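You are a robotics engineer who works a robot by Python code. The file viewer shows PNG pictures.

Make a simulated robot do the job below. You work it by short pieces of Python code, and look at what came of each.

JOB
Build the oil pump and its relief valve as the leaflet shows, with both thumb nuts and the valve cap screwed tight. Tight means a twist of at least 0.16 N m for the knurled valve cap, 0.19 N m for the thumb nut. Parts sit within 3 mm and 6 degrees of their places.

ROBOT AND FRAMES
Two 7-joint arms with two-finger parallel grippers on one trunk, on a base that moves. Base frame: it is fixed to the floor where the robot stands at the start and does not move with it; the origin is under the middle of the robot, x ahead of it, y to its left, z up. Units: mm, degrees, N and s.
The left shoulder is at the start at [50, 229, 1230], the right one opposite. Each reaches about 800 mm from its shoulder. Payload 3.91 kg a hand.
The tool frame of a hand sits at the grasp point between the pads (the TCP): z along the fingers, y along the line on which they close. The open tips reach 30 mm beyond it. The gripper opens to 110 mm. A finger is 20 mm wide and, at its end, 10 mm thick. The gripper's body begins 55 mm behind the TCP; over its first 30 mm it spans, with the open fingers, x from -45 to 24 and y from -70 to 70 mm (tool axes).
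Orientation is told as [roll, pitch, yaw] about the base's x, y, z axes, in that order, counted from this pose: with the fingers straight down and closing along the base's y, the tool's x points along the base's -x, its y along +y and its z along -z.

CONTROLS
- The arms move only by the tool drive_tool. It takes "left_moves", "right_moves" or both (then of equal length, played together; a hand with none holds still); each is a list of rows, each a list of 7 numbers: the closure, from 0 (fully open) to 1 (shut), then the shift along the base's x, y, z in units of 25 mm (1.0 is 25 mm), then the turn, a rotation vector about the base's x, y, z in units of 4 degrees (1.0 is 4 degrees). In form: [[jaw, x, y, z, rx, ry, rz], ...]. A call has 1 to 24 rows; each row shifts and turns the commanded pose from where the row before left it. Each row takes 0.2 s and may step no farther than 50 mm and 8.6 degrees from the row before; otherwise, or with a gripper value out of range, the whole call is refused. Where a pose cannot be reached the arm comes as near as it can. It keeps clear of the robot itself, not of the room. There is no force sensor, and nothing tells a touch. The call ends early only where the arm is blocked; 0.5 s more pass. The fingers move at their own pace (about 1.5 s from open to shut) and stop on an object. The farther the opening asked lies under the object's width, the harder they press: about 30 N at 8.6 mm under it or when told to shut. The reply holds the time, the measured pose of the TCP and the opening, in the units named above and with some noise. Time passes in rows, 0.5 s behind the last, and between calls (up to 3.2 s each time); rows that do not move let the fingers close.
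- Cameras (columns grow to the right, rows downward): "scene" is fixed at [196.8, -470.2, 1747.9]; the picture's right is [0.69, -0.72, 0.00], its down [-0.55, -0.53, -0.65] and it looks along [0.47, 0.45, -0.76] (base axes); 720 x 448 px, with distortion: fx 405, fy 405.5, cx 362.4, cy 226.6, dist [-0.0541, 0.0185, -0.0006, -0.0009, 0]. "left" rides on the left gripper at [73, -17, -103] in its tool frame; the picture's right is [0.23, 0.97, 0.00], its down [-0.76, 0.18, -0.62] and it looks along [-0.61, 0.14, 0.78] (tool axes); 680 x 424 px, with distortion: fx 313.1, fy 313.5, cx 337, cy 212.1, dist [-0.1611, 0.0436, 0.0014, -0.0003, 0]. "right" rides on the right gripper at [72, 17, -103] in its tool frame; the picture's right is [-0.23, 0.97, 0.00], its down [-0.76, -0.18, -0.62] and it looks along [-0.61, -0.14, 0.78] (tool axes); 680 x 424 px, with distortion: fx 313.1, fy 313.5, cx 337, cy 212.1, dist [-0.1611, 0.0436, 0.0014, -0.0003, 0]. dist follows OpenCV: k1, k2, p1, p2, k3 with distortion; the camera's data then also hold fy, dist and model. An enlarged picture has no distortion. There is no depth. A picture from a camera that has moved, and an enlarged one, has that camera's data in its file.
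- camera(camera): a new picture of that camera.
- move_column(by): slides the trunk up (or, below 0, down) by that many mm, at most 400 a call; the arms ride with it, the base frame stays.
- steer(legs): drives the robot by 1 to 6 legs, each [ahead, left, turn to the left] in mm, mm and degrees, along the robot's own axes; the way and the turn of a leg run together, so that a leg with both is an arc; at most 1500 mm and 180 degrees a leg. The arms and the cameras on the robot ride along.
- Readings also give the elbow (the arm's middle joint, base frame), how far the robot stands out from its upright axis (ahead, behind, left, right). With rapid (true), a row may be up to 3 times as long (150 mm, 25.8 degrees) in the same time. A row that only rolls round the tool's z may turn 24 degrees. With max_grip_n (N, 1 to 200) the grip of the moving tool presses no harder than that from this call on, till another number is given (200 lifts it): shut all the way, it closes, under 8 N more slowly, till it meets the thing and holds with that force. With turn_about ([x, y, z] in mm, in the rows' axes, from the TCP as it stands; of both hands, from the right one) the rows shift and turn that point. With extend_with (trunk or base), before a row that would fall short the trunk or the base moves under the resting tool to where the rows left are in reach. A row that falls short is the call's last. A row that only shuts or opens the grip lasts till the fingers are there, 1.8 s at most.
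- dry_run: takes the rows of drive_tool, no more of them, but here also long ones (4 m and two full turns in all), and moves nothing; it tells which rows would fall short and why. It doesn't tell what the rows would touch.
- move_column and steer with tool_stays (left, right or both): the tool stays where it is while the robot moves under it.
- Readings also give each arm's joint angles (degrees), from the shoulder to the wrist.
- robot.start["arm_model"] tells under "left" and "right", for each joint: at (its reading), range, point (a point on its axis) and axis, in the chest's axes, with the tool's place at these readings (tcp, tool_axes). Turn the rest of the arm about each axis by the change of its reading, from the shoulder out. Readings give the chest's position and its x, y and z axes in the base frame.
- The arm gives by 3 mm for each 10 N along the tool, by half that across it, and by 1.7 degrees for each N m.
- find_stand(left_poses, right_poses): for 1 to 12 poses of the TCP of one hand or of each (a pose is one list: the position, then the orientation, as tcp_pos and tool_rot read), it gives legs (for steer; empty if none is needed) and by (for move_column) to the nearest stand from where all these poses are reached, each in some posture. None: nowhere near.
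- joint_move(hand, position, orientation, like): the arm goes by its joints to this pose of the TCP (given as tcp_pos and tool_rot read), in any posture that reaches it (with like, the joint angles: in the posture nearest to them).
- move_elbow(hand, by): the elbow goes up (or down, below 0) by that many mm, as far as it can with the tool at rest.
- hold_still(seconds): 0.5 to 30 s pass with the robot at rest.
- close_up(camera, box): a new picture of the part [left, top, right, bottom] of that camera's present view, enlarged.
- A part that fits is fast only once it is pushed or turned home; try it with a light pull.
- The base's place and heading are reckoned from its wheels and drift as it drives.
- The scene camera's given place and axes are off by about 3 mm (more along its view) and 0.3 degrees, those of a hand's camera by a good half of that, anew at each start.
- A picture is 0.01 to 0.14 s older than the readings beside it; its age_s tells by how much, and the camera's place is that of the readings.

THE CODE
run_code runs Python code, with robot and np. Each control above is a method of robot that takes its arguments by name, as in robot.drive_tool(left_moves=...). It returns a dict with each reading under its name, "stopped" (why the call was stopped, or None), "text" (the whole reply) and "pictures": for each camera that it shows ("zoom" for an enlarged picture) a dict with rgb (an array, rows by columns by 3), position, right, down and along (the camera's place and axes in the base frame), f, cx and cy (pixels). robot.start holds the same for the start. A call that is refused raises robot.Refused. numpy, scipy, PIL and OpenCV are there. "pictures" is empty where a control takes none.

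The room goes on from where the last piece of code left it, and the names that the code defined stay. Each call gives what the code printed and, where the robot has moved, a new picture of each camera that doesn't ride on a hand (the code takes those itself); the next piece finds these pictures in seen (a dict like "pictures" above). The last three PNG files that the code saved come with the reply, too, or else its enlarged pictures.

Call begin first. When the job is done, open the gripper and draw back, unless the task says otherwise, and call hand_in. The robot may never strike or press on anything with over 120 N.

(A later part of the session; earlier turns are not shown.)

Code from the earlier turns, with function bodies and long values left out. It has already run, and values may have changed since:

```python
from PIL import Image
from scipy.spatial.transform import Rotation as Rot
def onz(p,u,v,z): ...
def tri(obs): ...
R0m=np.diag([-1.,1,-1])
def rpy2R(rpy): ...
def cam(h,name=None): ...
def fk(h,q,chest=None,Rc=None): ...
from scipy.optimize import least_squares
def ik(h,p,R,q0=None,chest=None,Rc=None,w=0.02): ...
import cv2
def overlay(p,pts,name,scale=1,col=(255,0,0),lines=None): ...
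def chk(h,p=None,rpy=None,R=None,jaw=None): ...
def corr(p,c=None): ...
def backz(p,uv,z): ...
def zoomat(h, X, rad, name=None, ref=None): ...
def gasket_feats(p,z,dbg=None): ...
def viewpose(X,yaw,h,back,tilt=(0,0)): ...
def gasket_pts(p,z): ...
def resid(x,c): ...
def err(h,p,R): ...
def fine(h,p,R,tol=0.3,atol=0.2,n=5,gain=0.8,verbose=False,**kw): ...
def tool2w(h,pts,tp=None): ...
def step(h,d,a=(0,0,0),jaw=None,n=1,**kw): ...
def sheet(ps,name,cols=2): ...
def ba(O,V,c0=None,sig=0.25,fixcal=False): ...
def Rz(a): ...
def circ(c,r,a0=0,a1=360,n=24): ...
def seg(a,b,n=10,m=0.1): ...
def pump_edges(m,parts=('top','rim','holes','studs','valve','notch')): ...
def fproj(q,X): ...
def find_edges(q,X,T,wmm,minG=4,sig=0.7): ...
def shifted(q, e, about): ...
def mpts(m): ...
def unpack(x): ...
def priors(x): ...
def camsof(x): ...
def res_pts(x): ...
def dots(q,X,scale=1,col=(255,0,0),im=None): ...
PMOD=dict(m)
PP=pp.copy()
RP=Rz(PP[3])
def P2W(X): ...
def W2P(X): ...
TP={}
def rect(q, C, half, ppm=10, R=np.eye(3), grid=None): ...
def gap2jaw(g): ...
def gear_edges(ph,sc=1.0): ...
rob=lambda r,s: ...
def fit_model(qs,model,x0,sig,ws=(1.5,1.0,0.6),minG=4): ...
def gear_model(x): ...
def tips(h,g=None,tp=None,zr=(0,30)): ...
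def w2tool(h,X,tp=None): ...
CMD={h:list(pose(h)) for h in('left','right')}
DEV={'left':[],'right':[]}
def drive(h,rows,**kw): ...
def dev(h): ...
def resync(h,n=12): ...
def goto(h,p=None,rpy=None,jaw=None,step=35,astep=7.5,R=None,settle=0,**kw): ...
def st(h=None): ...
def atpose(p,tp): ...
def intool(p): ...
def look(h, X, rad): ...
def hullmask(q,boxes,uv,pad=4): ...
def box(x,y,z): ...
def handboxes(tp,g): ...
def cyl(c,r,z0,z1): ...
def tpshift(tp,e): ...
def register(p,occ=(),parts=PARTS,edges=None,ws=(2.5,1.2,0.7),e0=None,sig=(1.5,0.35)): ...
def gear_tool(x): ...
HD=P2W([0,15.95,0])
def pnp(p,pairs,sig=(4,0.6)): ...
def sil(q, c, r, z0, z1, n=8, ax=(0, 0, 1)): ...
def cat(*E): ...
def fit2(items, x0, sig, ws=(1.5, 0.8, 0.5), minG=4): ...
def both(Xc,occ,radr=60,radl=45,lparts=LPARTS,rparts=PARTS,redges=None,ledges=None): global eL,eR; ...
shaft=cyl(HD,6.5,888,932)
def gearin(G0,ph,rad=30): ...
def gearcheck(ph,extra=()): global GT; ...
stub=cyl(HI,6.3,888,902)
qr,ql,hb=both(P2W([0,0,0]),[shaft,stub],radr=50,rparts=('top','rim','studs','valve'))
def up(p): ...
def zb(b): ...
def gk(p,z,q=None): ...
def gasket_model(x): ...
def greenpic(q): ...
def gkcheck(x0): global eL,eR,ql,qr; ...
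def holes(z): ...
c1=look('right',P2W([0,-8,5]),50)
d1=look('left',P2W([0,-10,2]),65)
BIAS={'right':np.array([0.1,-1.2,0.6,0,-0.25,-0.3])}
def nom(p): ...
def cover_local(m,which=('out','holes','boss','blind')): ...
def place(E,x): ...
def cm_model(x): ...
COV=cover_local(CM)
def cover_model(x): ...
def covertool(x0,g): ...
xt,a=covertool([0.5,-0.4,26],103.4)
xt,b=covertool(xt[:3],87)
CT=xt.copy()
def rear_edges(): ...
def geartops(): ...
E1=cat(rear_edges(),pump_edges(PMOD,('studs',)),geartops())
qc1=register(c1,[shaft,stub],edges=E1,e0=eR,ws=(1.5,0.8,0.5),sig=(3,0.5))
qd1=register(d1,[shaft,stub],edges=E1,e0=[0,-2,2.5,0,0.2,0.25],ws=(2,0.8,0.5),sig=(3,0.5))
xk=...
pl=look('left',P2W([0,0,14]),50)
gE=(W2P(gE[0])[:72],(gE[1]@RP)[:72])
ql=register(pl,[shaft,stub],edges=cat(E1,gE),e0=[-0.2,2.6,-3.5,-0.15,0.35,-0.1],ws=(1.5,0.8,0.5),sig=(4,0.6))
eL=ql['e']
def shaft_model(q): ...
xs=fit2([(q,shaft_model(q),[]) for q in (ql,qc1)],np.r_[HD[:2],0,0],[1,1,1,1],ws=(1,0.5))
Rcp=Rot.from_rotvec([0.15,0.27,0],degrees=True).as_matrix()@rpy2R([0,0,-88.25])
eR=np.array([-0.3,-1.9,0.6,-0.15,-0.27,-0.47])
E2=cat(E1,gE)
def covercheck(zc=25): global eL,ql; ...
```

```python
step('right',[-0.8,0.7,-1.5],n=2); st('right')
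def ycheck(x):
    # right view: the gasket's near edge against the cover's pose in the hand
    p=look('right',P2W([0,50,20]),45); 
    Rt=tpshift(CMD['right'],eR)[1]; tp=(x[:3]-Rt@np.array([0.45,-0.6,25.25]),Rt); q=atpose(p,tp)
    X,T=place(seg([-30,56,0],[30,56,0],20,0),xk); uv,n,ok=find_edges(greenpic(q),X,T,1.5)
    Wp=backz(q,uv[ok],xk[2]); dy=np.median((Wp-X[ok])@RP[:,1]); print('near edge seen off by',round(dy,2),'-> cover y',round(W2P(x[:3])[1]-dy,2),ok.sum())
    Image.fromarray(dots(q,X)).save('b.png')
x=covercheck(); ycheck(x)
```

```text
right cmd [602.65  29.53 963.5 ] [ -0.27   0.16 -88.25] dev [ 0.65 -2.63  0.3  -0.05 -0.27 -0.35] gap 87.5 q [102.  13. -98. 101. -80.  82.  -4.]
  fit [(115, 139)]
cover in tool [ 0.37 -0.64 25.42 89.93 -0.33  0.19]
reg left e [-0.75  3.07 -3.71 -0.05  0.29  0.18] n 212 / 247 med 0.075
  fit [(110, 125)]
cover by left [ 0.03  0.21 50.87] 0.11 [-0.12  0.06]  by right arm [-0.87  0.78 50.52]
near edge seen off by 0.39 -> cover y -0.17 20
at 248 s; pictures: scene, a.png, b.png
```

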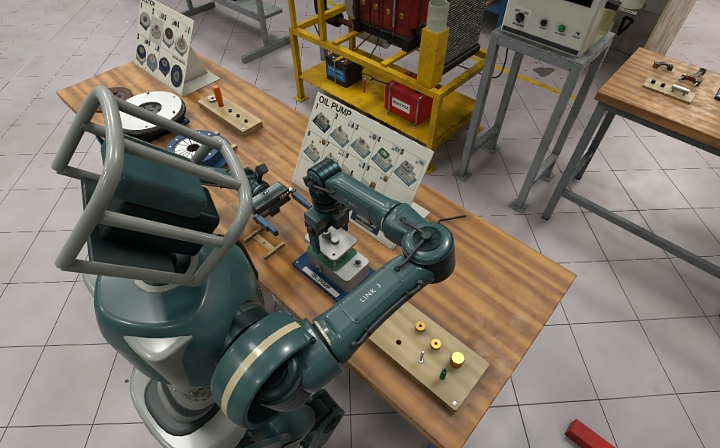

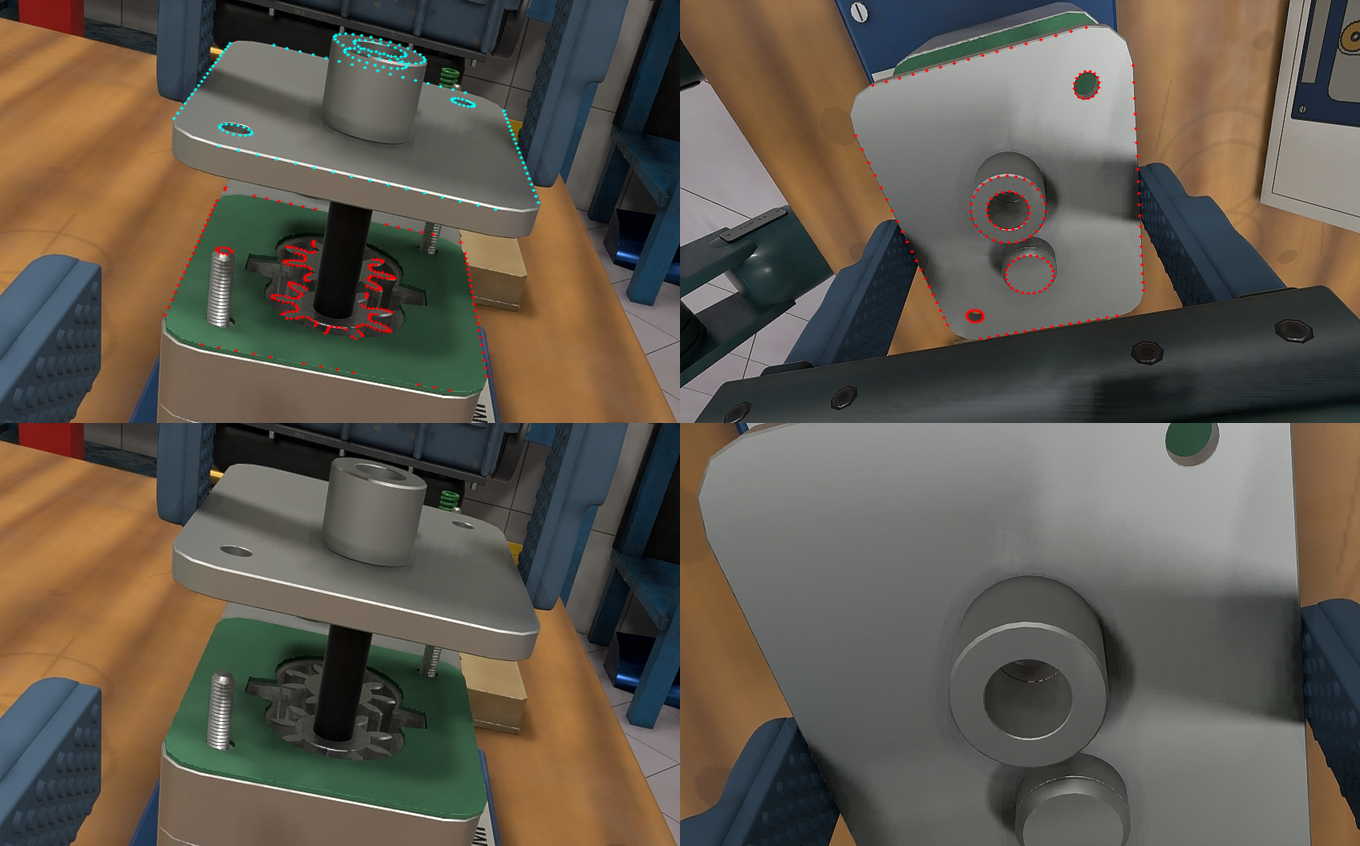

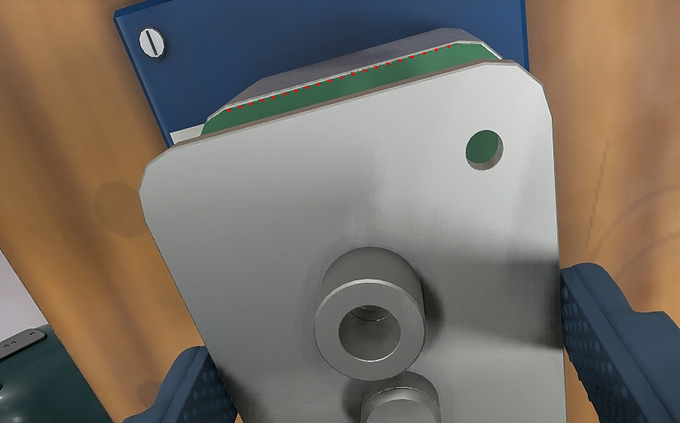

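```python
eR=np.array([0.55,-2.6,0.8,-0.15,-0.27,-0.4])
def coverdown(steps):
    global x
    for dz in steps:
        g=W2P(x[:3]); d=-np.clip(g[:2],-0.6,0.6)*(np.abs(g[:2])>0.25)*0.8; z0=g[2]
        step('right',[d[0],d[1],-dz],n=4); st('right'); x=covercheck(max(8,min(25,z0-dz-5))); g=W2P(x[:3])
        if g[2]>z0-dz+1.7 or np.abs(g[:2]).max()>0.9: print('HALT'); break
coverdown([6,5,5,5])
```

```text
right cmd [602.65  29.53 957.5 ] [ -0.27   0.16 -88.25] dev [ 2.15 -2.33  0.6  -0.05 -0.37 -0.35] gap 87.5 q [101.  13. -99. 101. -80.  82.  -3.]
  fit [(119, 139)]
cover in tool [ 0.44 -0.62 25.35 89.94 -0.33  0.12]
reg left e [-0.83  3.22 -3.6  -0.02  0.25  0.19] n 209 / 226 med 0.066
  fit [(111, 130)]
cover by left [-0.13 -0.35 45.  ] 0.12 [-0.14 -0.04]  by right arm [-0.02  0.13 44.79]
right cmd [602.65  29.81 952.5 ] [ -0.27   0.16 -88.25] dev [ 0.65 -1.61  0.6  -0.05 -0.37 -0.35] gap 87.5 q [101.  13. -99. 101. -81.  82.  -3.]
  fit [(122, 140)]
cover in tool [ 0.53 -0.6  25.27 89.95 -0.3   0.08]
reg left e [-0.81  3.14 -3.64 -0.01  0.21  0.18] n 191 / 208 med 0.068
  fit [(116, 141)]
cover by left [-0.19  0.57 39.77] 0.1 [-0.09 -0.04]  by right arm [ 0.01  0.49 39.87]
right cmd [602.65  29.35 947.5 ] [ -0.27   0.16 -88.25] dev [ 0.35 -3.05  0.5   0.05 -0.36 -0.35] gap 87.5 q [100.  13. -99. 101. -81.  81.  -3.]
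  fit [(120, 139)]
cover in tool [ 0.53 -0.61 25.31 89.93 -0.28  0.05]
reg left e [-0.55  3.12 -3.42  0.1   0.37  0.15] n 117 / 133 med 0.068
  fit [(116, 137)]
cover by left [-0.3   0.13 34.87] 0.13 [0.11 0.1 ]  by right arm [-0.01  0.03 34.83]
right cmd [602.89  29.35 942.5 ] [ -0.27   0.16 -88.25] dev [ 0.91 -2.85  1.   -0.05 -0.27 -0.35] gap 87.5 q [ 100.   13. -100.  101.  -82.   81.   -3.]
  fit [(110, 135)]
cover in tool [ 0.38 -0.61 25.42 89.94 -0.29  0.18]
reg left e [-1.41  2.67 -3.39  0.21  0.16  0.47] n 95 / 102 med 0.092
  fit [(106, 132)]
cover by left [-0.04 -0.28 30.56] 0.43 [ 0.16 -0.08]  by right arm [ 0.23 -0.12 29.72]
at 252 s; pictures: scene, a.png
```

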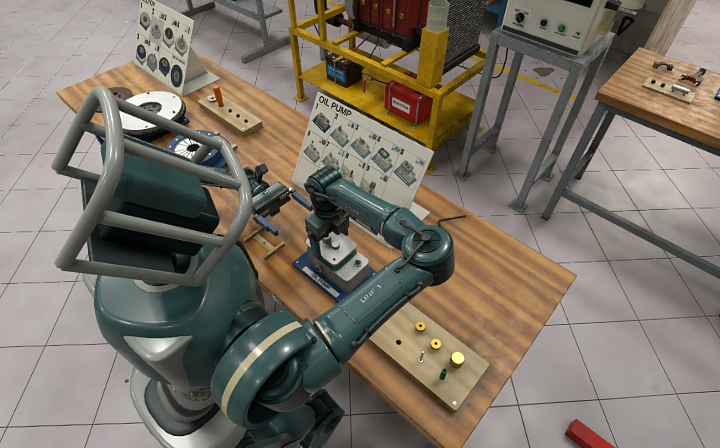

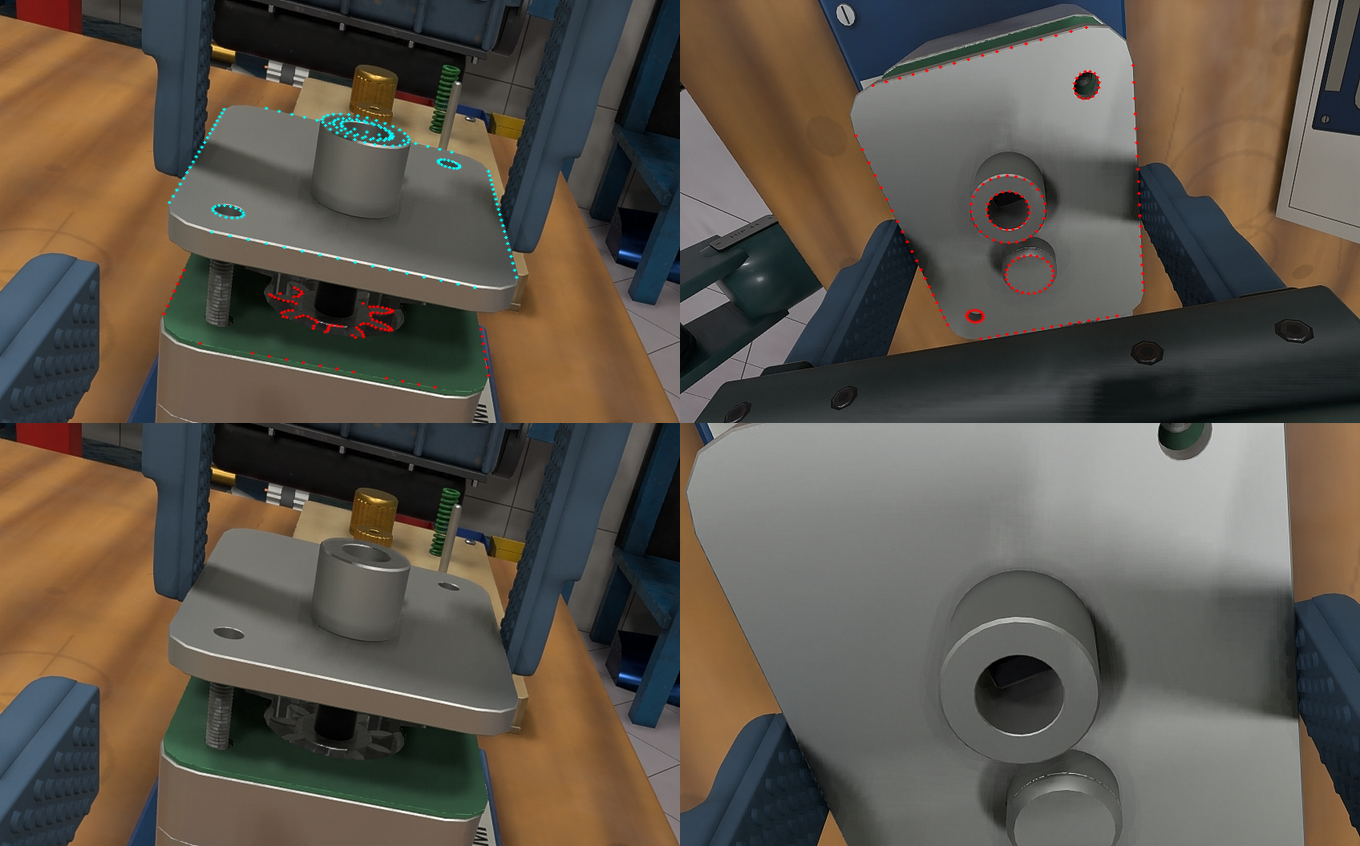

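```python
eL=np.array([-0.8,3.1,-3.6,0,0.25,0.18])
def covercheck(zc=25):
    global ql
    xt,im=covertool(CT[:3],87.5); tp=tpshift(CMD['right'],eR); c0=tool2w('right',xt[:3],tp)[0]
    pl=look('left',P2W([0,5,zc]),55); ql=atpose(pl,tpshift(pl['cmd'],eL)); hb=handboxes(tp,87.5)
    x=fit2([(ql,cover_model,hb)],np.r_[c0,1.28,0,0],[1,1,1,0.5,0.3,0.3],ws=(1.5,0.8,0.5))
    print('cover by left',W2P(x[:3]),round(x[3]-PP[3],2),x[4:],' by right arm',W2P(c0))
    sheet([dots(ql,cover_model(x)[0],1,(0,255,255),dots(ql,gasket_model(xk)[0][56:72])),im,ql,look('right',c0+[10,28,10],30)],'a.png'); return x
x=covercheck(20)
coverdown([4,5,4,4])
```

```text
fit [(112, 135)]
cover in tool [ 0.38 -0.62 25.41 89.93 -0.3   0.17]
  fit [(112, 133)]
cover by left [-0.24  0.27 30.94] 0.28 [-0.01  0.09]  by right arm [ 0.22 -0.12 29.73]
right cmd [602.89  29.13 938.5 ] [ -0.27   0.16 -88.25] dev [ 0.01 -1.83  0.9  -0.05 -0.37 -0.35] gap 87.5 q [ 100.   13. -100.  101.  -82.   80.   -3.]
  fit [(118, 139)]
cover in tool [ 0.57 -0.59 25.25 89.94 -0.25  0.02]
  fit [(113, 131)]
cover by left [ 0.05  0.38 26.74] 0.18 [-0.03  0.05]  by right arm [ 0.24 -0.14 25.89]
right cmd [602.89  28.83 933.5 ] [ -0.27   0.16 -88.25] dev [ 0.21 -2.93  1.2  -0.05 -0.27 -0.35] gap 87.5 q [  99.   13. -100.  101.  -83.   80.   -3.]
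  fit [(116, 141)]
cover in tool [ 0.6  -0.59 25.26 89.96 -0.28  0.05]
  fit [(120, 136)]
cover by left [-0.13  0.24 21.92] 0.14 [-0.01  0.04]  by right arm [ 0.24 -0.42 20.89]
right cmd [602.89  28.83 929.5 ] [ -0.27   0.16 -88.25] dev [ 0.81 -1.93  2.5   0.05 -0.26 -0.35] gap 87.5 q [  99.   12. -101.  101.  -83.   80.   -3.]
  fit [(113, 139)]
cover in tool [ 0.36 -0.62 25.35 89.97 -0.27  0.15]
  fit [(102, 127)]
cover by left [ 0.07  0.53 18.09] 0.22 [-0.06  0.14]  by right arm [ 0.21 -0.65 16.79]
right cmd [602.89  28.41 925.5 ] [ -0.27   0.16 -88.25] dev [ 0.81 -1.51  2.4   0.05 -0.26 -0.35] gap 87.5 q [  98.   12. -101.  101.  -84.   79.   -3.]
  fit [(114, 127)]
cover in tool [ 0.47 -0.62 25.23 90.01 -0.18  0.29]
  fit [(103, 127)]
cover by left [ 0.08  0.78 13.91] 0.27 [-0.02  0.12]  by right arm [ 0.2  -0.97 12.91]
at 256 s; pictures: scene, a.png
```

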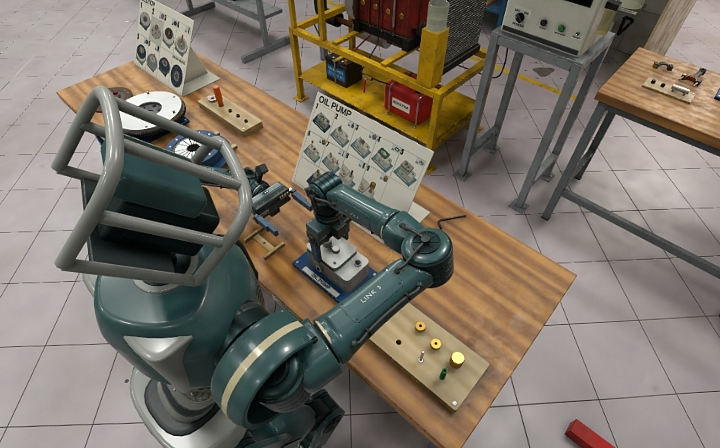

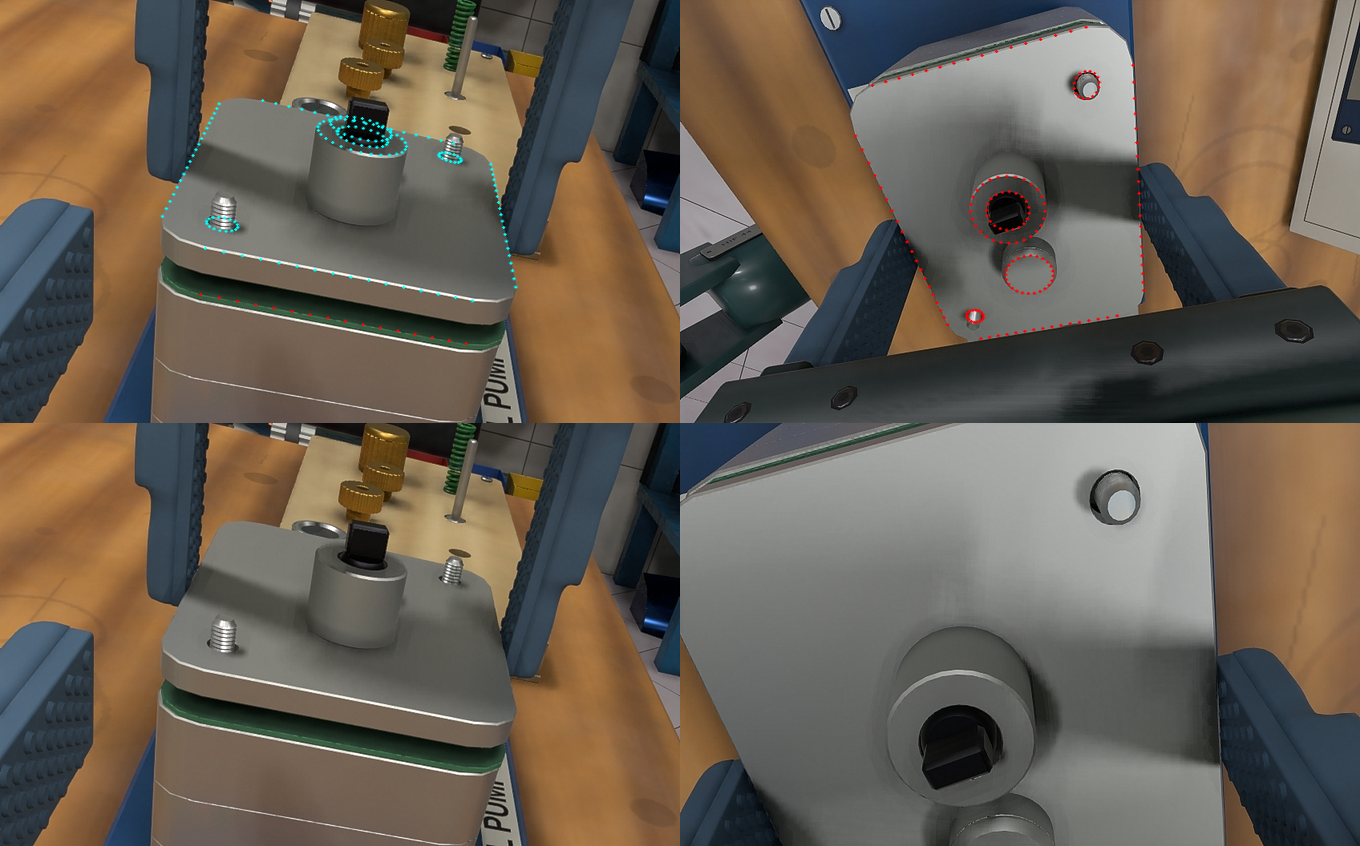

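```python
step('right',[0,0.4,-4.5],n=4); st('right'); x=covercheck(8)
step('right',[0,0,-2],n=2); st('right'); x=covercheck(8)
step('right',[0,0,0],jaw=0.0); step('right',[0,0,0],n=2); step('right',[0,0,65],n=6); st('right')
pl=look('left',P2W([0,20,8]),40); pr=look('right',P2W([0,-10,8]),70); sheet([pl,pr],'b.png')
```

```text
right cmd [602.89  28.81 921.  ] [ -0.27   0.16 -88.25] dev [ 1.81 -2.11  1.8  -0.05 -0.37 -0.55] gap 87.5 q [  98.   12. -101.  101.  -84.   79.   -3.]
  fit [(113, 127)]
cover in tool [ 0.59 -0.55 25.07 90.05 -0.15  0.37]
  fit [(106, 119)]
cover by left [-0.2   0.43  9.85] 0.27 [0.05 0.11]  by right arm [ 0.28 -0.45  8.57]
right cmd [602.89  28.81 919.  ] [ -0.27   0.16 -88.25] dev [ 0.91 -2.51  4.   -0.24 -0.47 -0.25] gap 87.5 q [  98.   12. -102.  101.  -84.   79.   -3.]
  fit [(101, 124)]
cover in tool [ 0.64 -0.55 25.05 90.04 -0.23  0.11]
  fit [(94, 111)]
cover by left [0.11 0.66 8.53] 0.29 [-0.19  0.05]  by right arm [ 0.28 -0.4   6.59]
right cmd [602.89  28.81 984.  ] [ -0.27   0.16 -88.25] dev [ 0.31 -2.51  2.3  -0.24 -0.47 -0.25] gap 110.0 q [103.  13. -96. 100. -78.  85.  -4.]
at 261 s; pictures: scene, a.png, b.png
```

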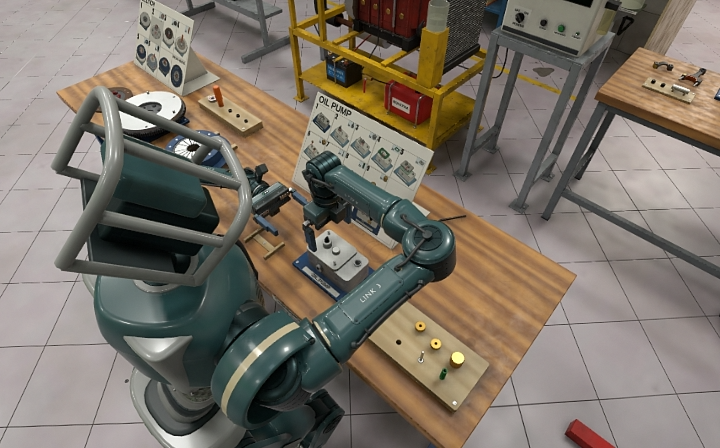

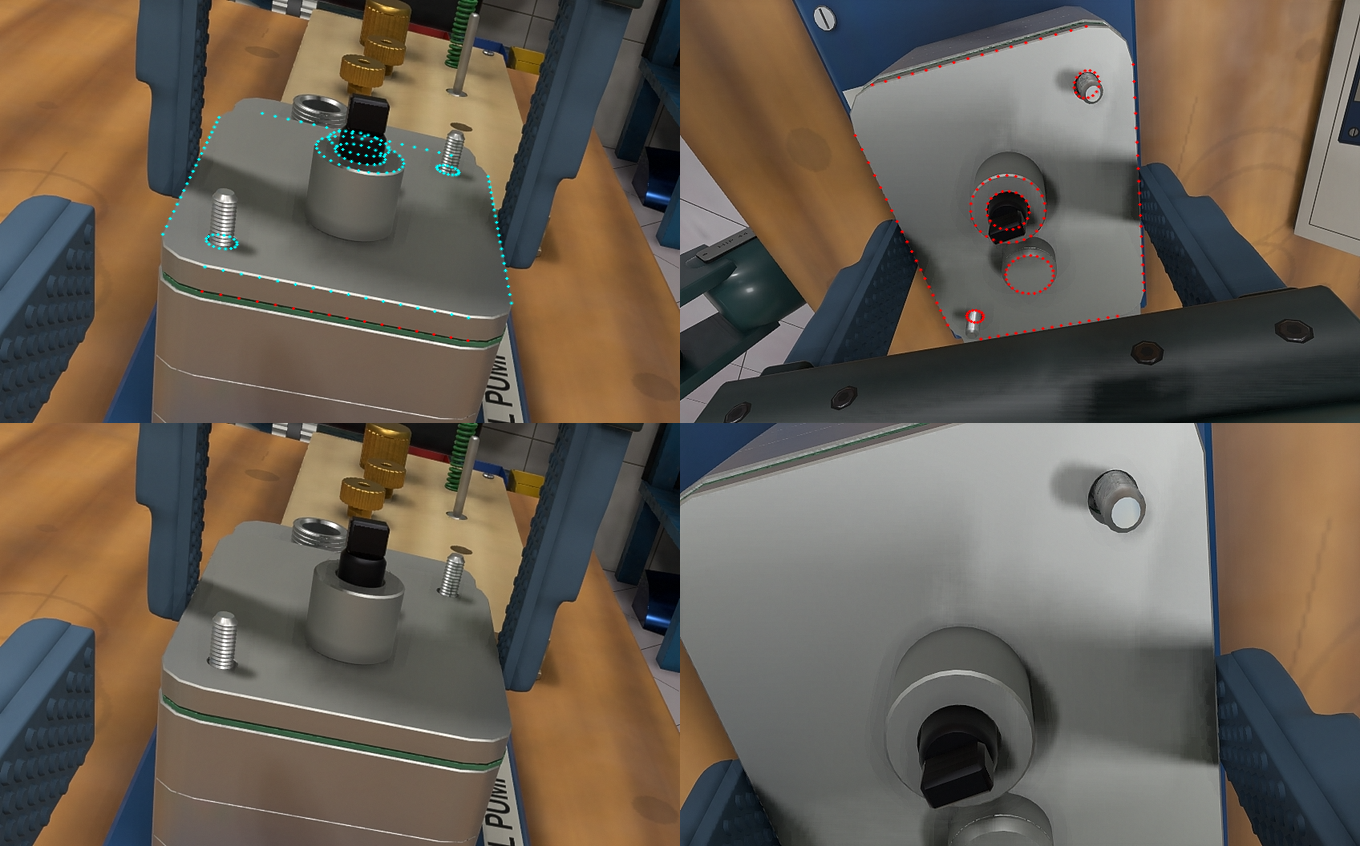

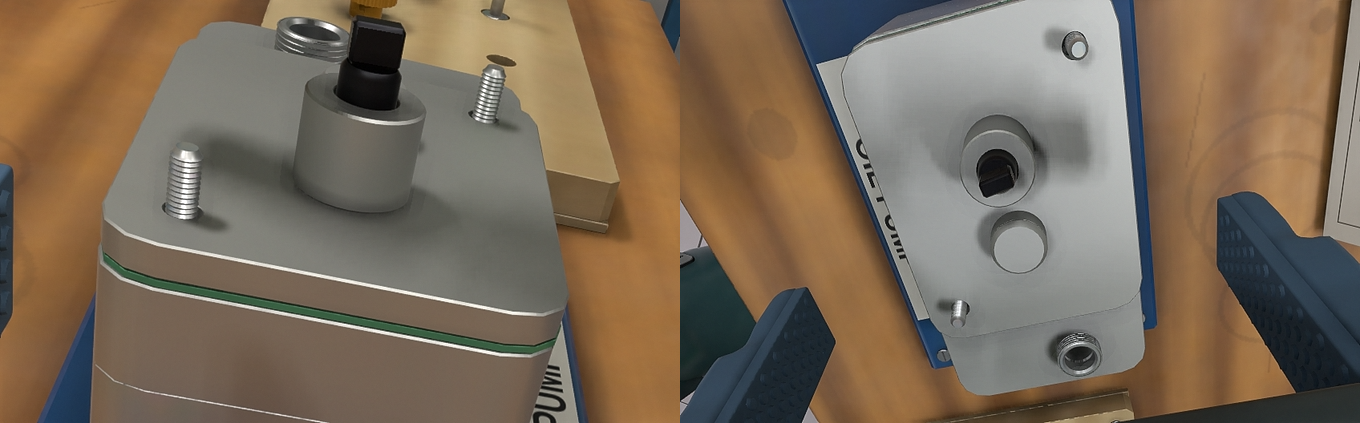

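```python
goto('right',[590,10,985],[0,0,0],settle=1); pr2=look('right',P2W([0,-15,8]),65)
covocc=box((-45,45),(-57,57),(0,9))@RP.T+PP[:3]
E3=cat(rear_edges(),pump_edges(PMOD,('studs',)))
# joint fit: both right views, free view poses, cover pose
def cov_p(x): return place(COV,np.r_[x[:4],0,0])
def joint(views,e0s,c0):
    x=np.r_[c0,np.ravel(e0s)];x0=x.copy()
    def qs(x): return [atpose(p,tpshift(p['cmd'],x[4+6*i:10+6*i])) for i,p in enumerate(views)]
    def mod(x): X,T=cat(E3,cov_p(x)); return P2W(X),T@RP.T
    for w in(1.5,0.8,0.5):
        X,T=mod(x);ED=[]
        for q,p in zip(qs(x),views):
            uv,n,ok=find_edges(q,X,T,w); ok&=~hullmask(q,handboxes(p['cmd'],p['gap']),fproj(q,X)[0]); ED.append((uv,n,ok))
        def res(x):
            X=mod(x)[0];r=[]
            for q,(uv,n,ok) in zip(qs(x),ED):
                u,d=fproj(q,X);r.append((((u-uv)*n).sum(1)*d/q['f'])[ok])
            return np.concatenate(r)
        x=least_squares(lambda x:np.r_[rob(res(x),0.15),(x-x0)/np.r_[1,1,1,1,[1.5,1.5,1.5,.3,.3,.3]*len(views)]],x).x
    print(x[:4],x[4:].reshape(-1,6),np.median(abs(res(x)))); sheet([dots(q,mod(x)[0]) for q in qs(x)],'a.png'); return x
xj=joint([pr,pr2],[[0.5,-2.5,2,-0.2,-0.4,-0.3],[0,-2,1.5,0,-0.3,-0.2]],[0,0,7.6,0.2])
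q=intool(look('right',tool2w('right',[0,55,0],CMD['right'])[0],40))
im=rect(q,[10,65,0],40,8,R=np.array([[0,0,-1],[0,-1,0],[-1,0,0]],float).T)
for k in range(0,641,80): cv2.line(im,(k,0),(k,640),(255,255,0),1); cv2.line(im,(0,k),(640,k),(255,255,0),1)
Image.fromarray(im).save('b.png')
```

```text
[-0.1  -0.72  8.54  0.13] [[-0.11 -2.99  1.49 -0.27 -0.51 -0.3 ]
 [-0.87 -2.4   1.61  0.49 -0.23 -0.43]] 0.08319717220823705
at 264 s; pictures: scene, a.png, b.png
```

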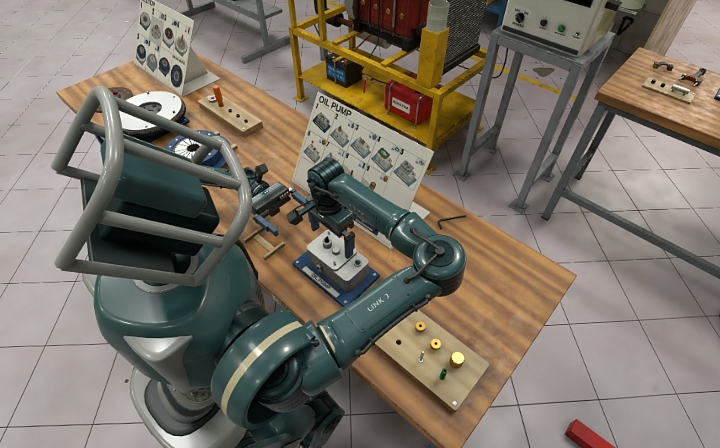

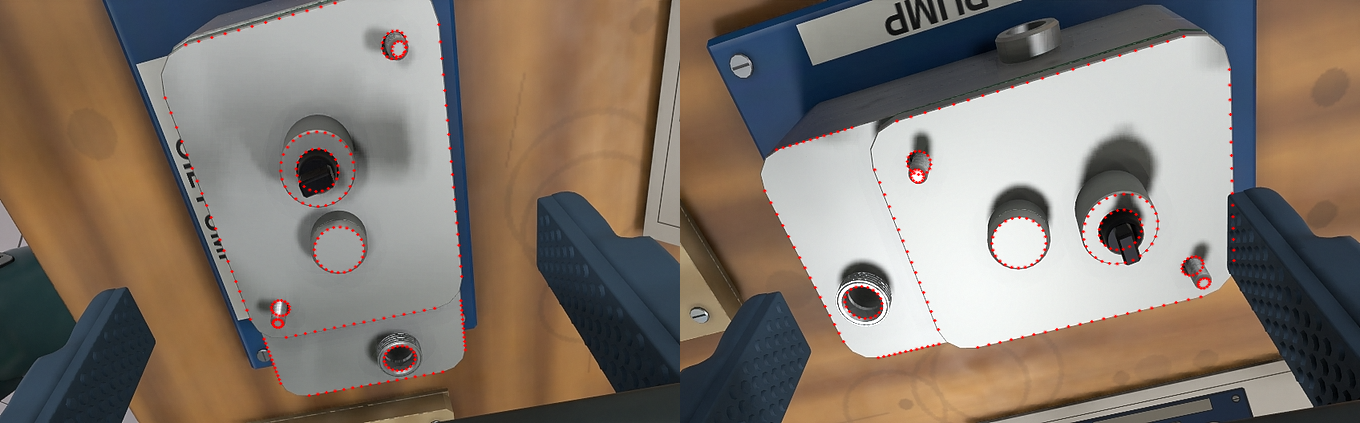

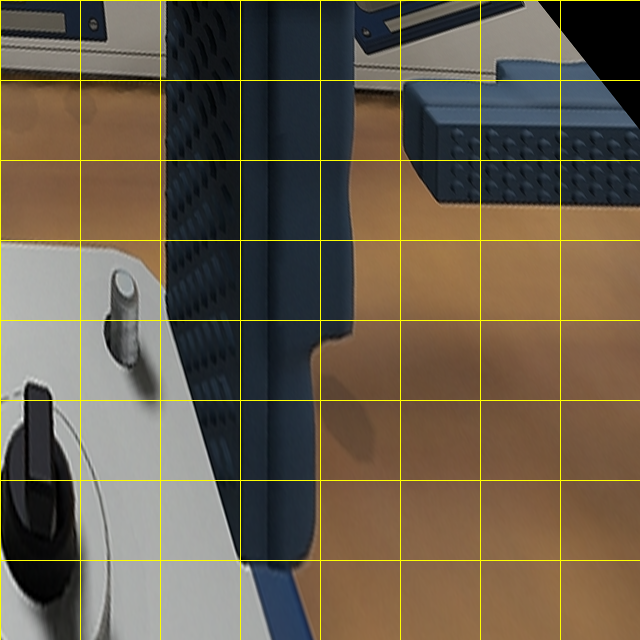

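```python
XC=xj[:4].copy(); EP=cat(E3,cov_p(XC))
print(np.mean(DEV['right'][-12:],0))
BIAS['right']=np.array([0.2,-2.3,1.5,0,-0.25,-0.3])
N1=TP['nut1'].copy()
goto('right',[600,-120,1000],jaw=gap2jaw(44)); P,R=viewpose(N1,-80,75,8,(0,-20)); goto('right',P+[0,0,30],R=R); goto('right',P,step=15,settle=1); n1a=look('right',N1-[0,0,5],18)
goto('right',[N1[0],N1[1]+2.3,960],[0,0.25,0.3]); goto('right',[N1[0]-0.2,N1[1]+2.3,905],step=12,settle=1); st('right'); n1b=look('right',N1-[0,0,5],18)
sheet([n1a,n1b],'a.png')
```

```text
[ 0.58 -2.25  1.88 -0.04 -0.35 -0.33]
right cmd [ 608.55 -267.24  905.  ] [0.   0.25 0.3 ] dev [ 0.95 -3.56  1.9   0.3  -0.25 -0.4 ] gap 44.3 q [  95.   66. -103.  119.  -92.   82. -125.]
at 273 s; pictures: scene, a.png
```

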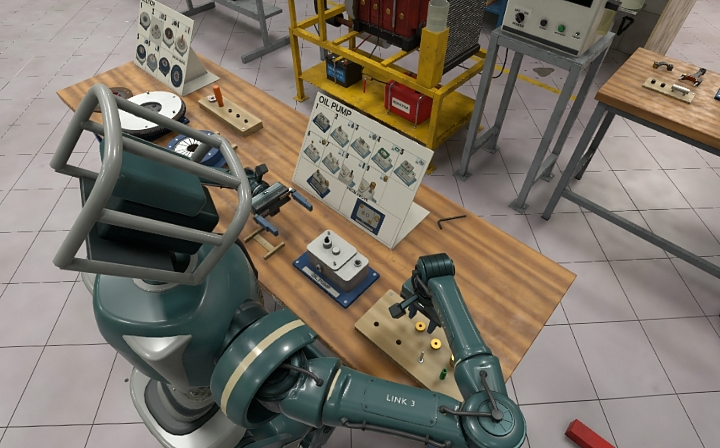

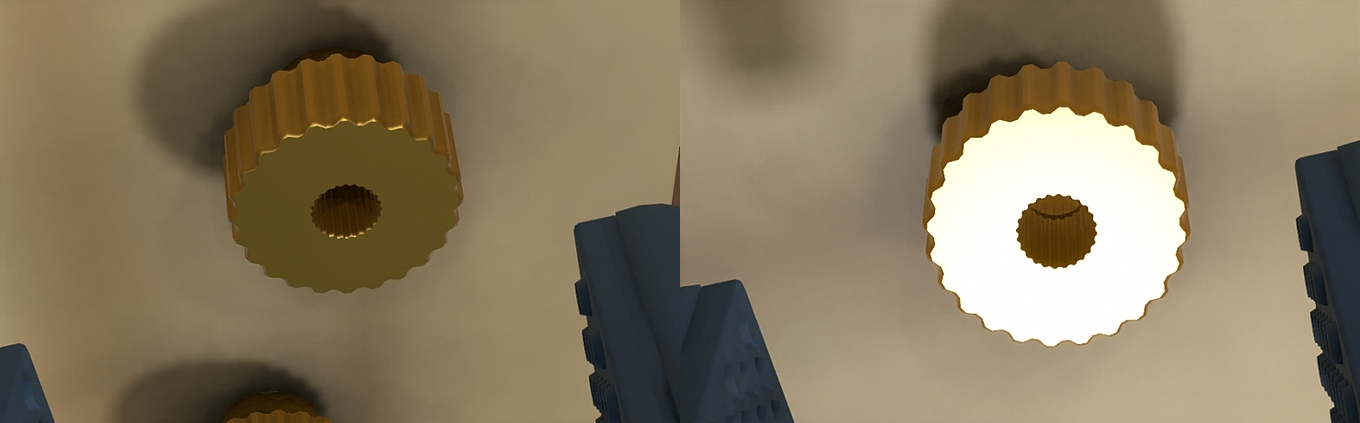

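```python
qa,qb=nom(n1a),nom(n1b)
N1,e_=tri([(qa,347,211),(qb,377,231)]); print(N1,e_)
def polar(q,C,r0,r1,n=720,m=60):
    a=np.radians(np.arange(n)*360/n); r=np.linspace(r0,r1,m)
    X=np.stack([C[0]+r[:,None]*np.cos(a),C[1]+r[:,None]*np.sin(a),np.full((m,n),C[2])],-1).reshape(-1,3); uv=fproj(q,X)[0].astype(np.float32)
    return cv2.remap(np.asarray(q['rgb']).astype(np.uint8),uv[:,0].reshape(m,n),uv[:,1].reshape(m,n),cv2.INTER_LINEAR),r
Cb=onz(qb,377,231,N1[2]); pim,r=polar(qb,Cb,9,14,m=200); rr=r[((pim[...,2]>150)&(pim[...,0]>235)).sum(0).clip(0,199)]
F_=np.fft.rfft(rr)/len(rr); print('r mean',rr.mean(),rr.min(),rr.max(),'harm',np.argsort(-abs(F_[1:]))[:3]+1,2*abs(F_[1]),2*abs(F_[24]))
pim,r=polar(qb,Cb,2,5,m=200); print('hole r',r[(pim[...,2]<150).sum(0).clip(0,199)].mean())
Ca=onz(qa,347,211,N1[2])
X=np.vstack([circ(Ca+[0,0,-z],r_,n=48)[0] for z,r_ in((0,12),(10,12),(17,7))])
sheet([dots(qa,X),rect(qb,Cb,15,14,grid=[12])],'a.png')
```

```text
[ 610.09 -268.58  855.51] [0.15262323650592138, 0.1526232365057031]
r mean 11.675181462869906 11.28643216080402 12.090452261306533 harm [24  1 72] 0.09347122435445103 0.3389844033002838
hole r 3.6962730318257955
at 273 s; pictures: a.png
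```

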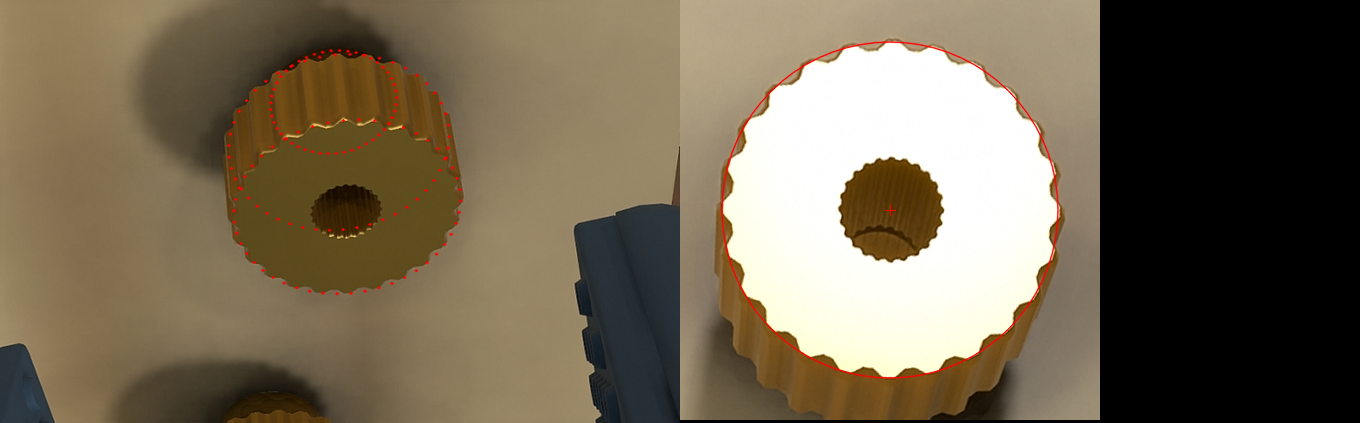

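```python
def nut_local(ph,hole=True):
    a=np.radians(np.arange(144)*2.5+1.25); r=11.7+0.36*np.cos(24*a); dr=-0.36*24*np.sin(24*a); a2=a+np.radians(ph)
    X=np.c_[r*np.cos(a2),r*np.sin(a2),0*a]; T=np.c_[dr*np.cos(a2)-r*np.sin(a2),dr*np.sin(a2)+r*np.cos(a2),0*a]; T/=np.linalg.norm(T,axis=1)[:,None]
    return cat((X,T),circ([0,0,0],3.68,n=36)) if hole else (X,T)
def nutcirc(x): return cat(circ(x[:3],11.7,n=72),circ(x[:3],3.68,n=48))
I3=(np.zeros(3),np.eye(3))
def nuttool(x0,zsig=0.01,ws=(2,1,0.6)):
    p=look('right',tool2w('right',x0,CMD['right'])[0],20); q=intool(p); g=p['gap']
    fb=[box((-10.3,10.3),(s*(g/2+0.3)-0.5,s*(g/2+15)),(-50,x0[2])) for s in(-1,1)]
    x=fit2([(q,nutcirc,fb)],x0,[2,2,zsig],ws=ws); print('nut in tool',x); return x,dots(q,nutcirc(x)[0])
def totool(x,want):
    # shift of the hand that brings a thing at x (tool axes) to want
    return CMD['right'][1]@(np.array(x)-np.array(want))
x0=w2tool('right',Cb,tpshift(CMD['right'],BIAS['right'])); xn,a=nuttool(x0)
d=totool(xn,[0,-0.55,19.5]); step('right',[d[0],d[1],-15],n=3,jaw=gap2jaw(38)); step('right',[0,0,d[2]+15],n=4); st('right')
xn,b=nuttool([0,-0.55,19.5],2); sheet([a,b],'a.png')
```

```text
fit [(82, 120)]
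nut in tool [-1.51  0.82 50.99]
right cmd [ 609.91 -265.87  873.51] [0.   0.25 0.3 ] dev [ 1.39 -2.33  1.59  0.3  -0.25 -0.4 ] gap 38.6 q [  91.   65. -104.  118.  -96.   78. -125.]
  fit [(96, 120)]
nut in tool [-0.41 -1.19 19.8 ]
at 275 s; pictures: scene, a.png
```

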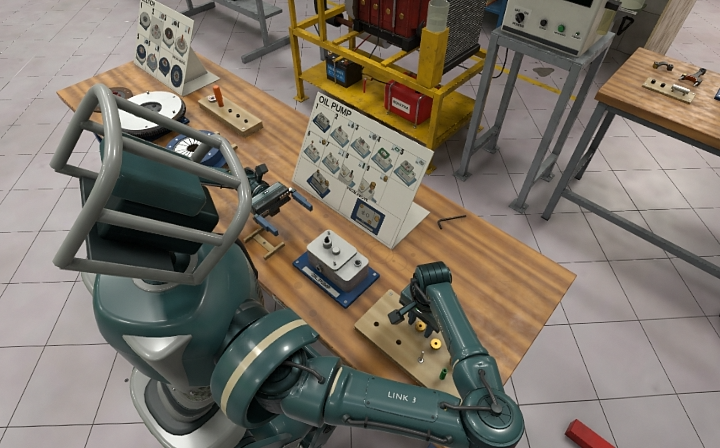

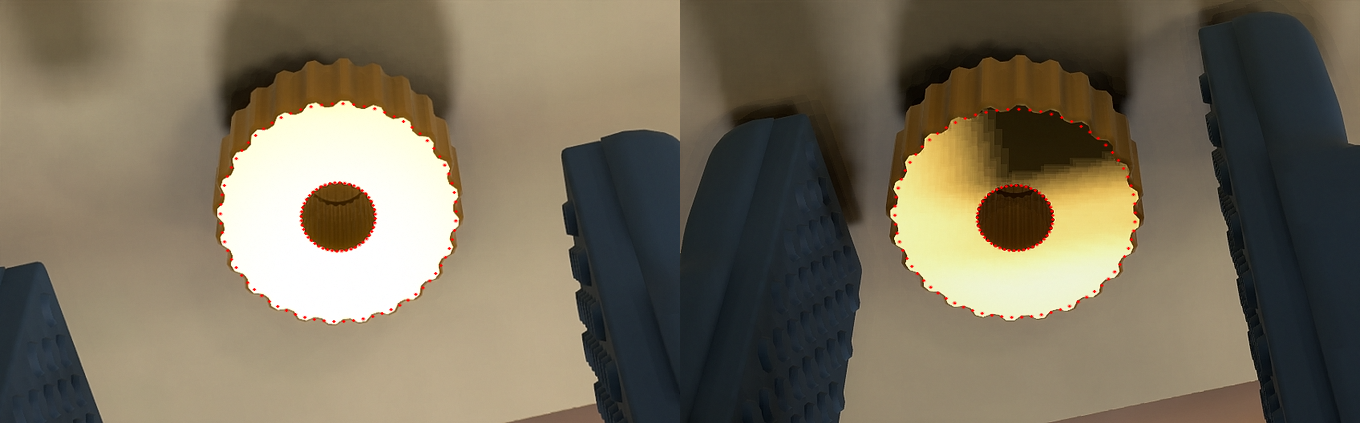

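```python
step('right',[0.3,-0.5,0]); step('right',[0,0,0],jaw=1.0,max_grip_n=25); step('right',[0,0,0],n=2); st('right')
step('right',[0,0,25],n=5); xn,a=nuttool([0,-0.55,19.8],2)
SA=P2W([-30,-41,21]); SB=P2W([30,41,21])
goto('right',[610,-266,985],step=20); eR=np.array([-0.6,-2.5,1.5,0.3,-0.25,-0.35]); Rn=Rot.from_rotvec(-eR[3:]*[0.5,1,1],degrees=True).as_matrix()@R0m
goto('right',[SA[0]+0.6,SA[1]+3,985],R=Rn,step=25); goto('right',[SA[0]+0.6,SA[1]+3,950],step=8,settle=1); st('right')
NT=xn.copy()
def shaftocc(): return [cyl(HD,6.5,888,931),cyl(HD,12,896,916)]
def nutcheck(S,extra=()):
    global eR,eL,qr,ql
    n0=tool2w('right',NT,tpshift(CMD['right'],eR))[0]; nocc=[cyl(n0,12.6,n0[2]-10,n0[2]),cyl(n0,7.5,n0[2]-17,n0[2])]+list(extra)
    pr=look('right',(S+P2W([0,-15,8]))/2,68); pl=look('left',P2W([0,0,18]),48)
    qr=register(pr,nocc+[cyl(HD,6.5,916,931)],edges=EP,e0=eR,ws=(1.8,1,0.6)); eR=qr['e']; hb=handboxes(qr['tp'],pr['gap'])
    ql=register(pl,nocc+hb+[cyl(HD,6.5,916,931),cyl(HD,10.5,897,912)],edges=EP,e0=eL,ws=(1.8,1,0.6),sig=(4,0.6)); eL=ql['e']
    n0=tool2w('right',NT,qr['tp'])[0]; print('nut top by right cam, from stud tip',(n0-S)@RP)
    zl=look('left',S+[0,0,8],20); zq=atpose(zl,ql['tp'])
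    X=np.vstack([sil(zq,n0,7,n0[2]-16.5,n0[2]-11,5)[0],circ(n0-[0,0,16.5],7,n=30)[0],circ(n0,12.2,n=40)[0]])
    sheet([dots(ql,ql['used']),dots(qr,qr['used']),dots(zq,sil(zq,S,3,S[2]-12,S[2],8)[0],1,(0,255,0),dots(zq,X,1,(0,255,255))),zq],'a.png'); return n0,zq
n0,zq=nutcheck(SA)
```

```text
right cmd [ 610.21 -266.37  873.51] [0.   0.25 0.3 ] dev [ 0.39 -3.13  1.59  0.2  -0.35 -0.5 ] gap 23.5 q [  91.   65. -104.  118.  -96.   78. -125.]
  fit [(89, 109)]
nut in tool [-0.52 -0.79 20.46]
right cmd [574.12 -11.43 950.  ] [-0.15  0.25  0.35] dev [ 0.58 -3.17 -0.7   0.35 -0.35 -0.45] gap 23.5 q [100.  21. -98. 113. -83.  82. -88.]
reg right e [-0.38 -2.33  1.15  0.11 -0.5  -0.58] n 105 / 121 med 0.062
reg left e [-0.61  1.28 -3.51  0.16  0.2   0.09] n 114 / 148 med 0.083
nut top by right cam, from stud tip [ 0.83 -0.16 21.53]
at 284 s; pictures: scene, a.png
```

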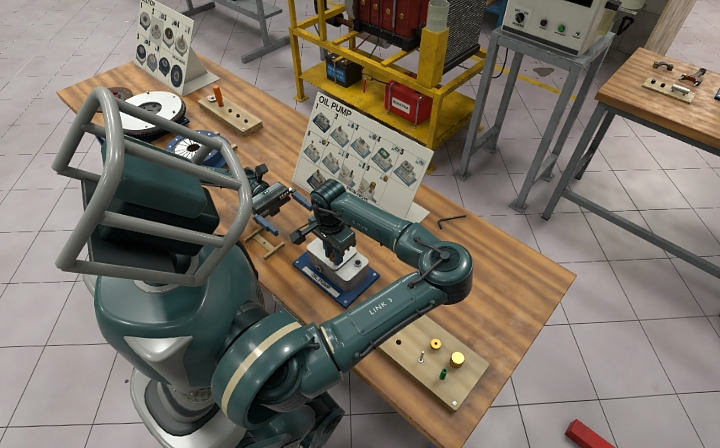

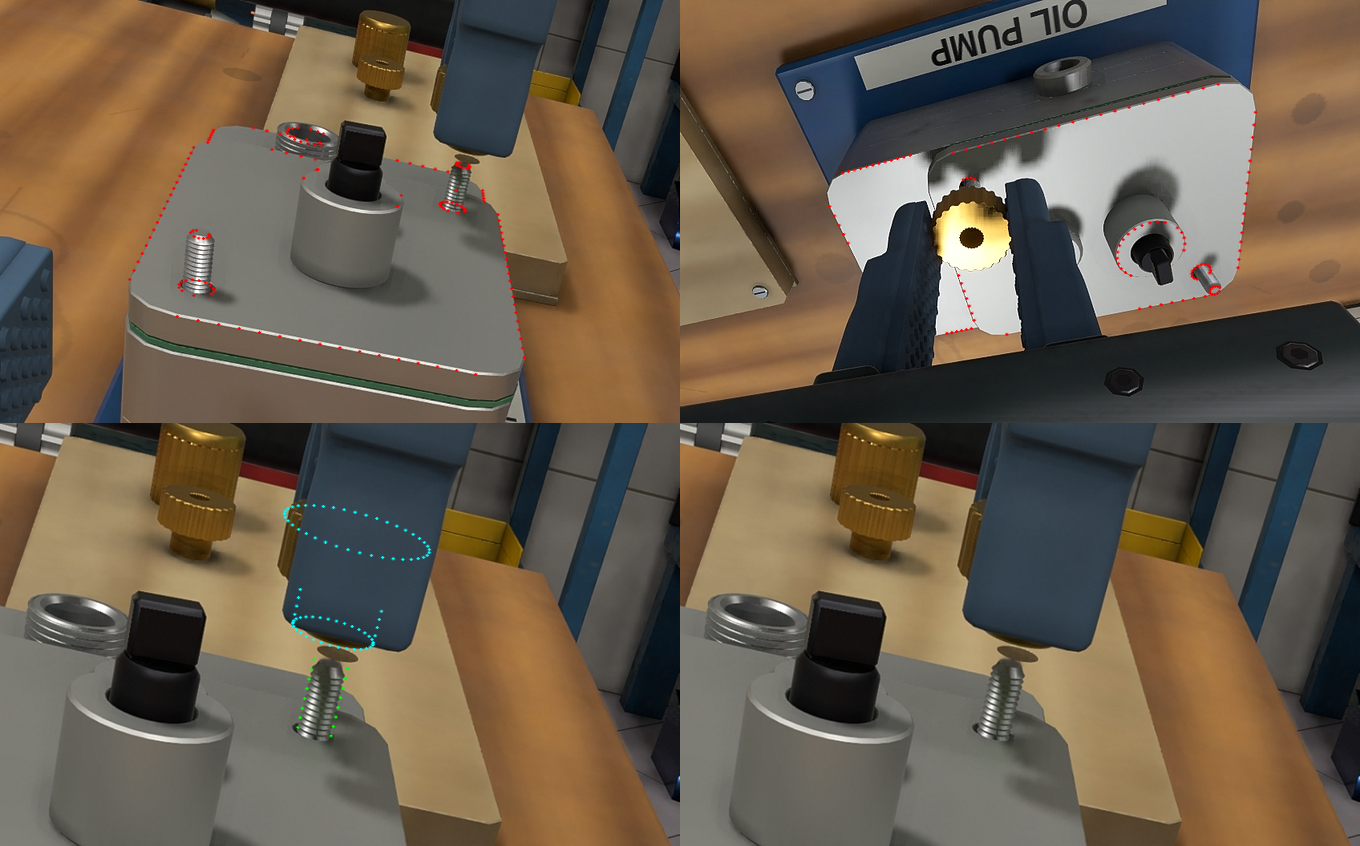

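```python
def where(S,extra=(),show=None):
    # nut top relative to the stud tip, by the right camera tied to the pump
    global eR,qr
    n0=tool2w('right',NT,tpshift(CMD['right'],eR))[0]; nocc=[cyl(n0,12.6,n0[2]-10,n0[2]),cyl(n0,7.5,n0[2]-17,n0[2])]+list(extra)
    pr=look('right',(S+P2W([0,-15,8]))/2,68)
    qr=register(pr,nocc+[cyl(HD,6.5,916,931)],edges=EP,e0=eR,ws=(2,1,0.6),sig=(3,0.5)); eR=qr['e']
    n0=tool2w('right',NT,qr['tp'])[0]; v=(n0-S)@RP; print('   nut top from stud tip',v); return v
step('right',[-0.75,0.15,-4],n=3); v=where(SA)
for i in range(5):
    d=-v[:2]*(abs(v[:2])>0.3)*0.7 if i==0 else [0,0]
    step('right',[d[0],d[1],-2],n=2); z0=v[2]; v=where(SA)
    if eR[2]>3.2: break
st('right'); xn,a=nuttool(NT,2); zl=look('left',SA+[0,0,0],20); sheet([a,zl],'a.png')
```

```text
reg right e [-0.41 -2.87  2.28  0.12 -0.52 -0.63] n 97 / 114 med 0.062
   nut top from stud tip [ 0.05 -0.53 18.66]
reg right e [-0.68 -2.42  2.4   0.1  -0.48 -0.6 ] n 90 / 104 med 0.08
   nut top from stud tip [-0.22  0.3  16.79]
reg right e [-0.45 -2.36  3.11  0.18 -0.36 -0.57] n 85 / 104 med 0.07
   nut top from stud tip [-0.03  0.38 15.49]
reg right e [ 0.01 -2.24  3.15  0.03 -0.36 -0.64] n 87 / 98 med 0.077
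   nut top from stud tip [ 0.42  0.43 13.53]
reg right e [-0.05 -2.47  2.56  0.11 -0.37 -0.57] n 78 / 93 med 0.072
   nut top from stud tip [ 0.37  0.24 10.94]
reg right e [ 0.23 -2.85  2.45  0.16 -0.22 -0.59] n 72 / 87 med 0.086
   nut top from stud tip [ 0.59 -0.13  8.83]
right cmd [573.37 -10.91 936.  ] [-0.15  0.25  0.35] dev [ 2.13 -2.99  2.    0.35 -0.35 -0.55] gap 23.5 q [  99.   21. -100.  113.  -84.   81.  -88.]
  fit [(85, 107)]
nut in tool [-0.27 -0.7  20.01]
at 288 s; pictures: scene, a.png
```

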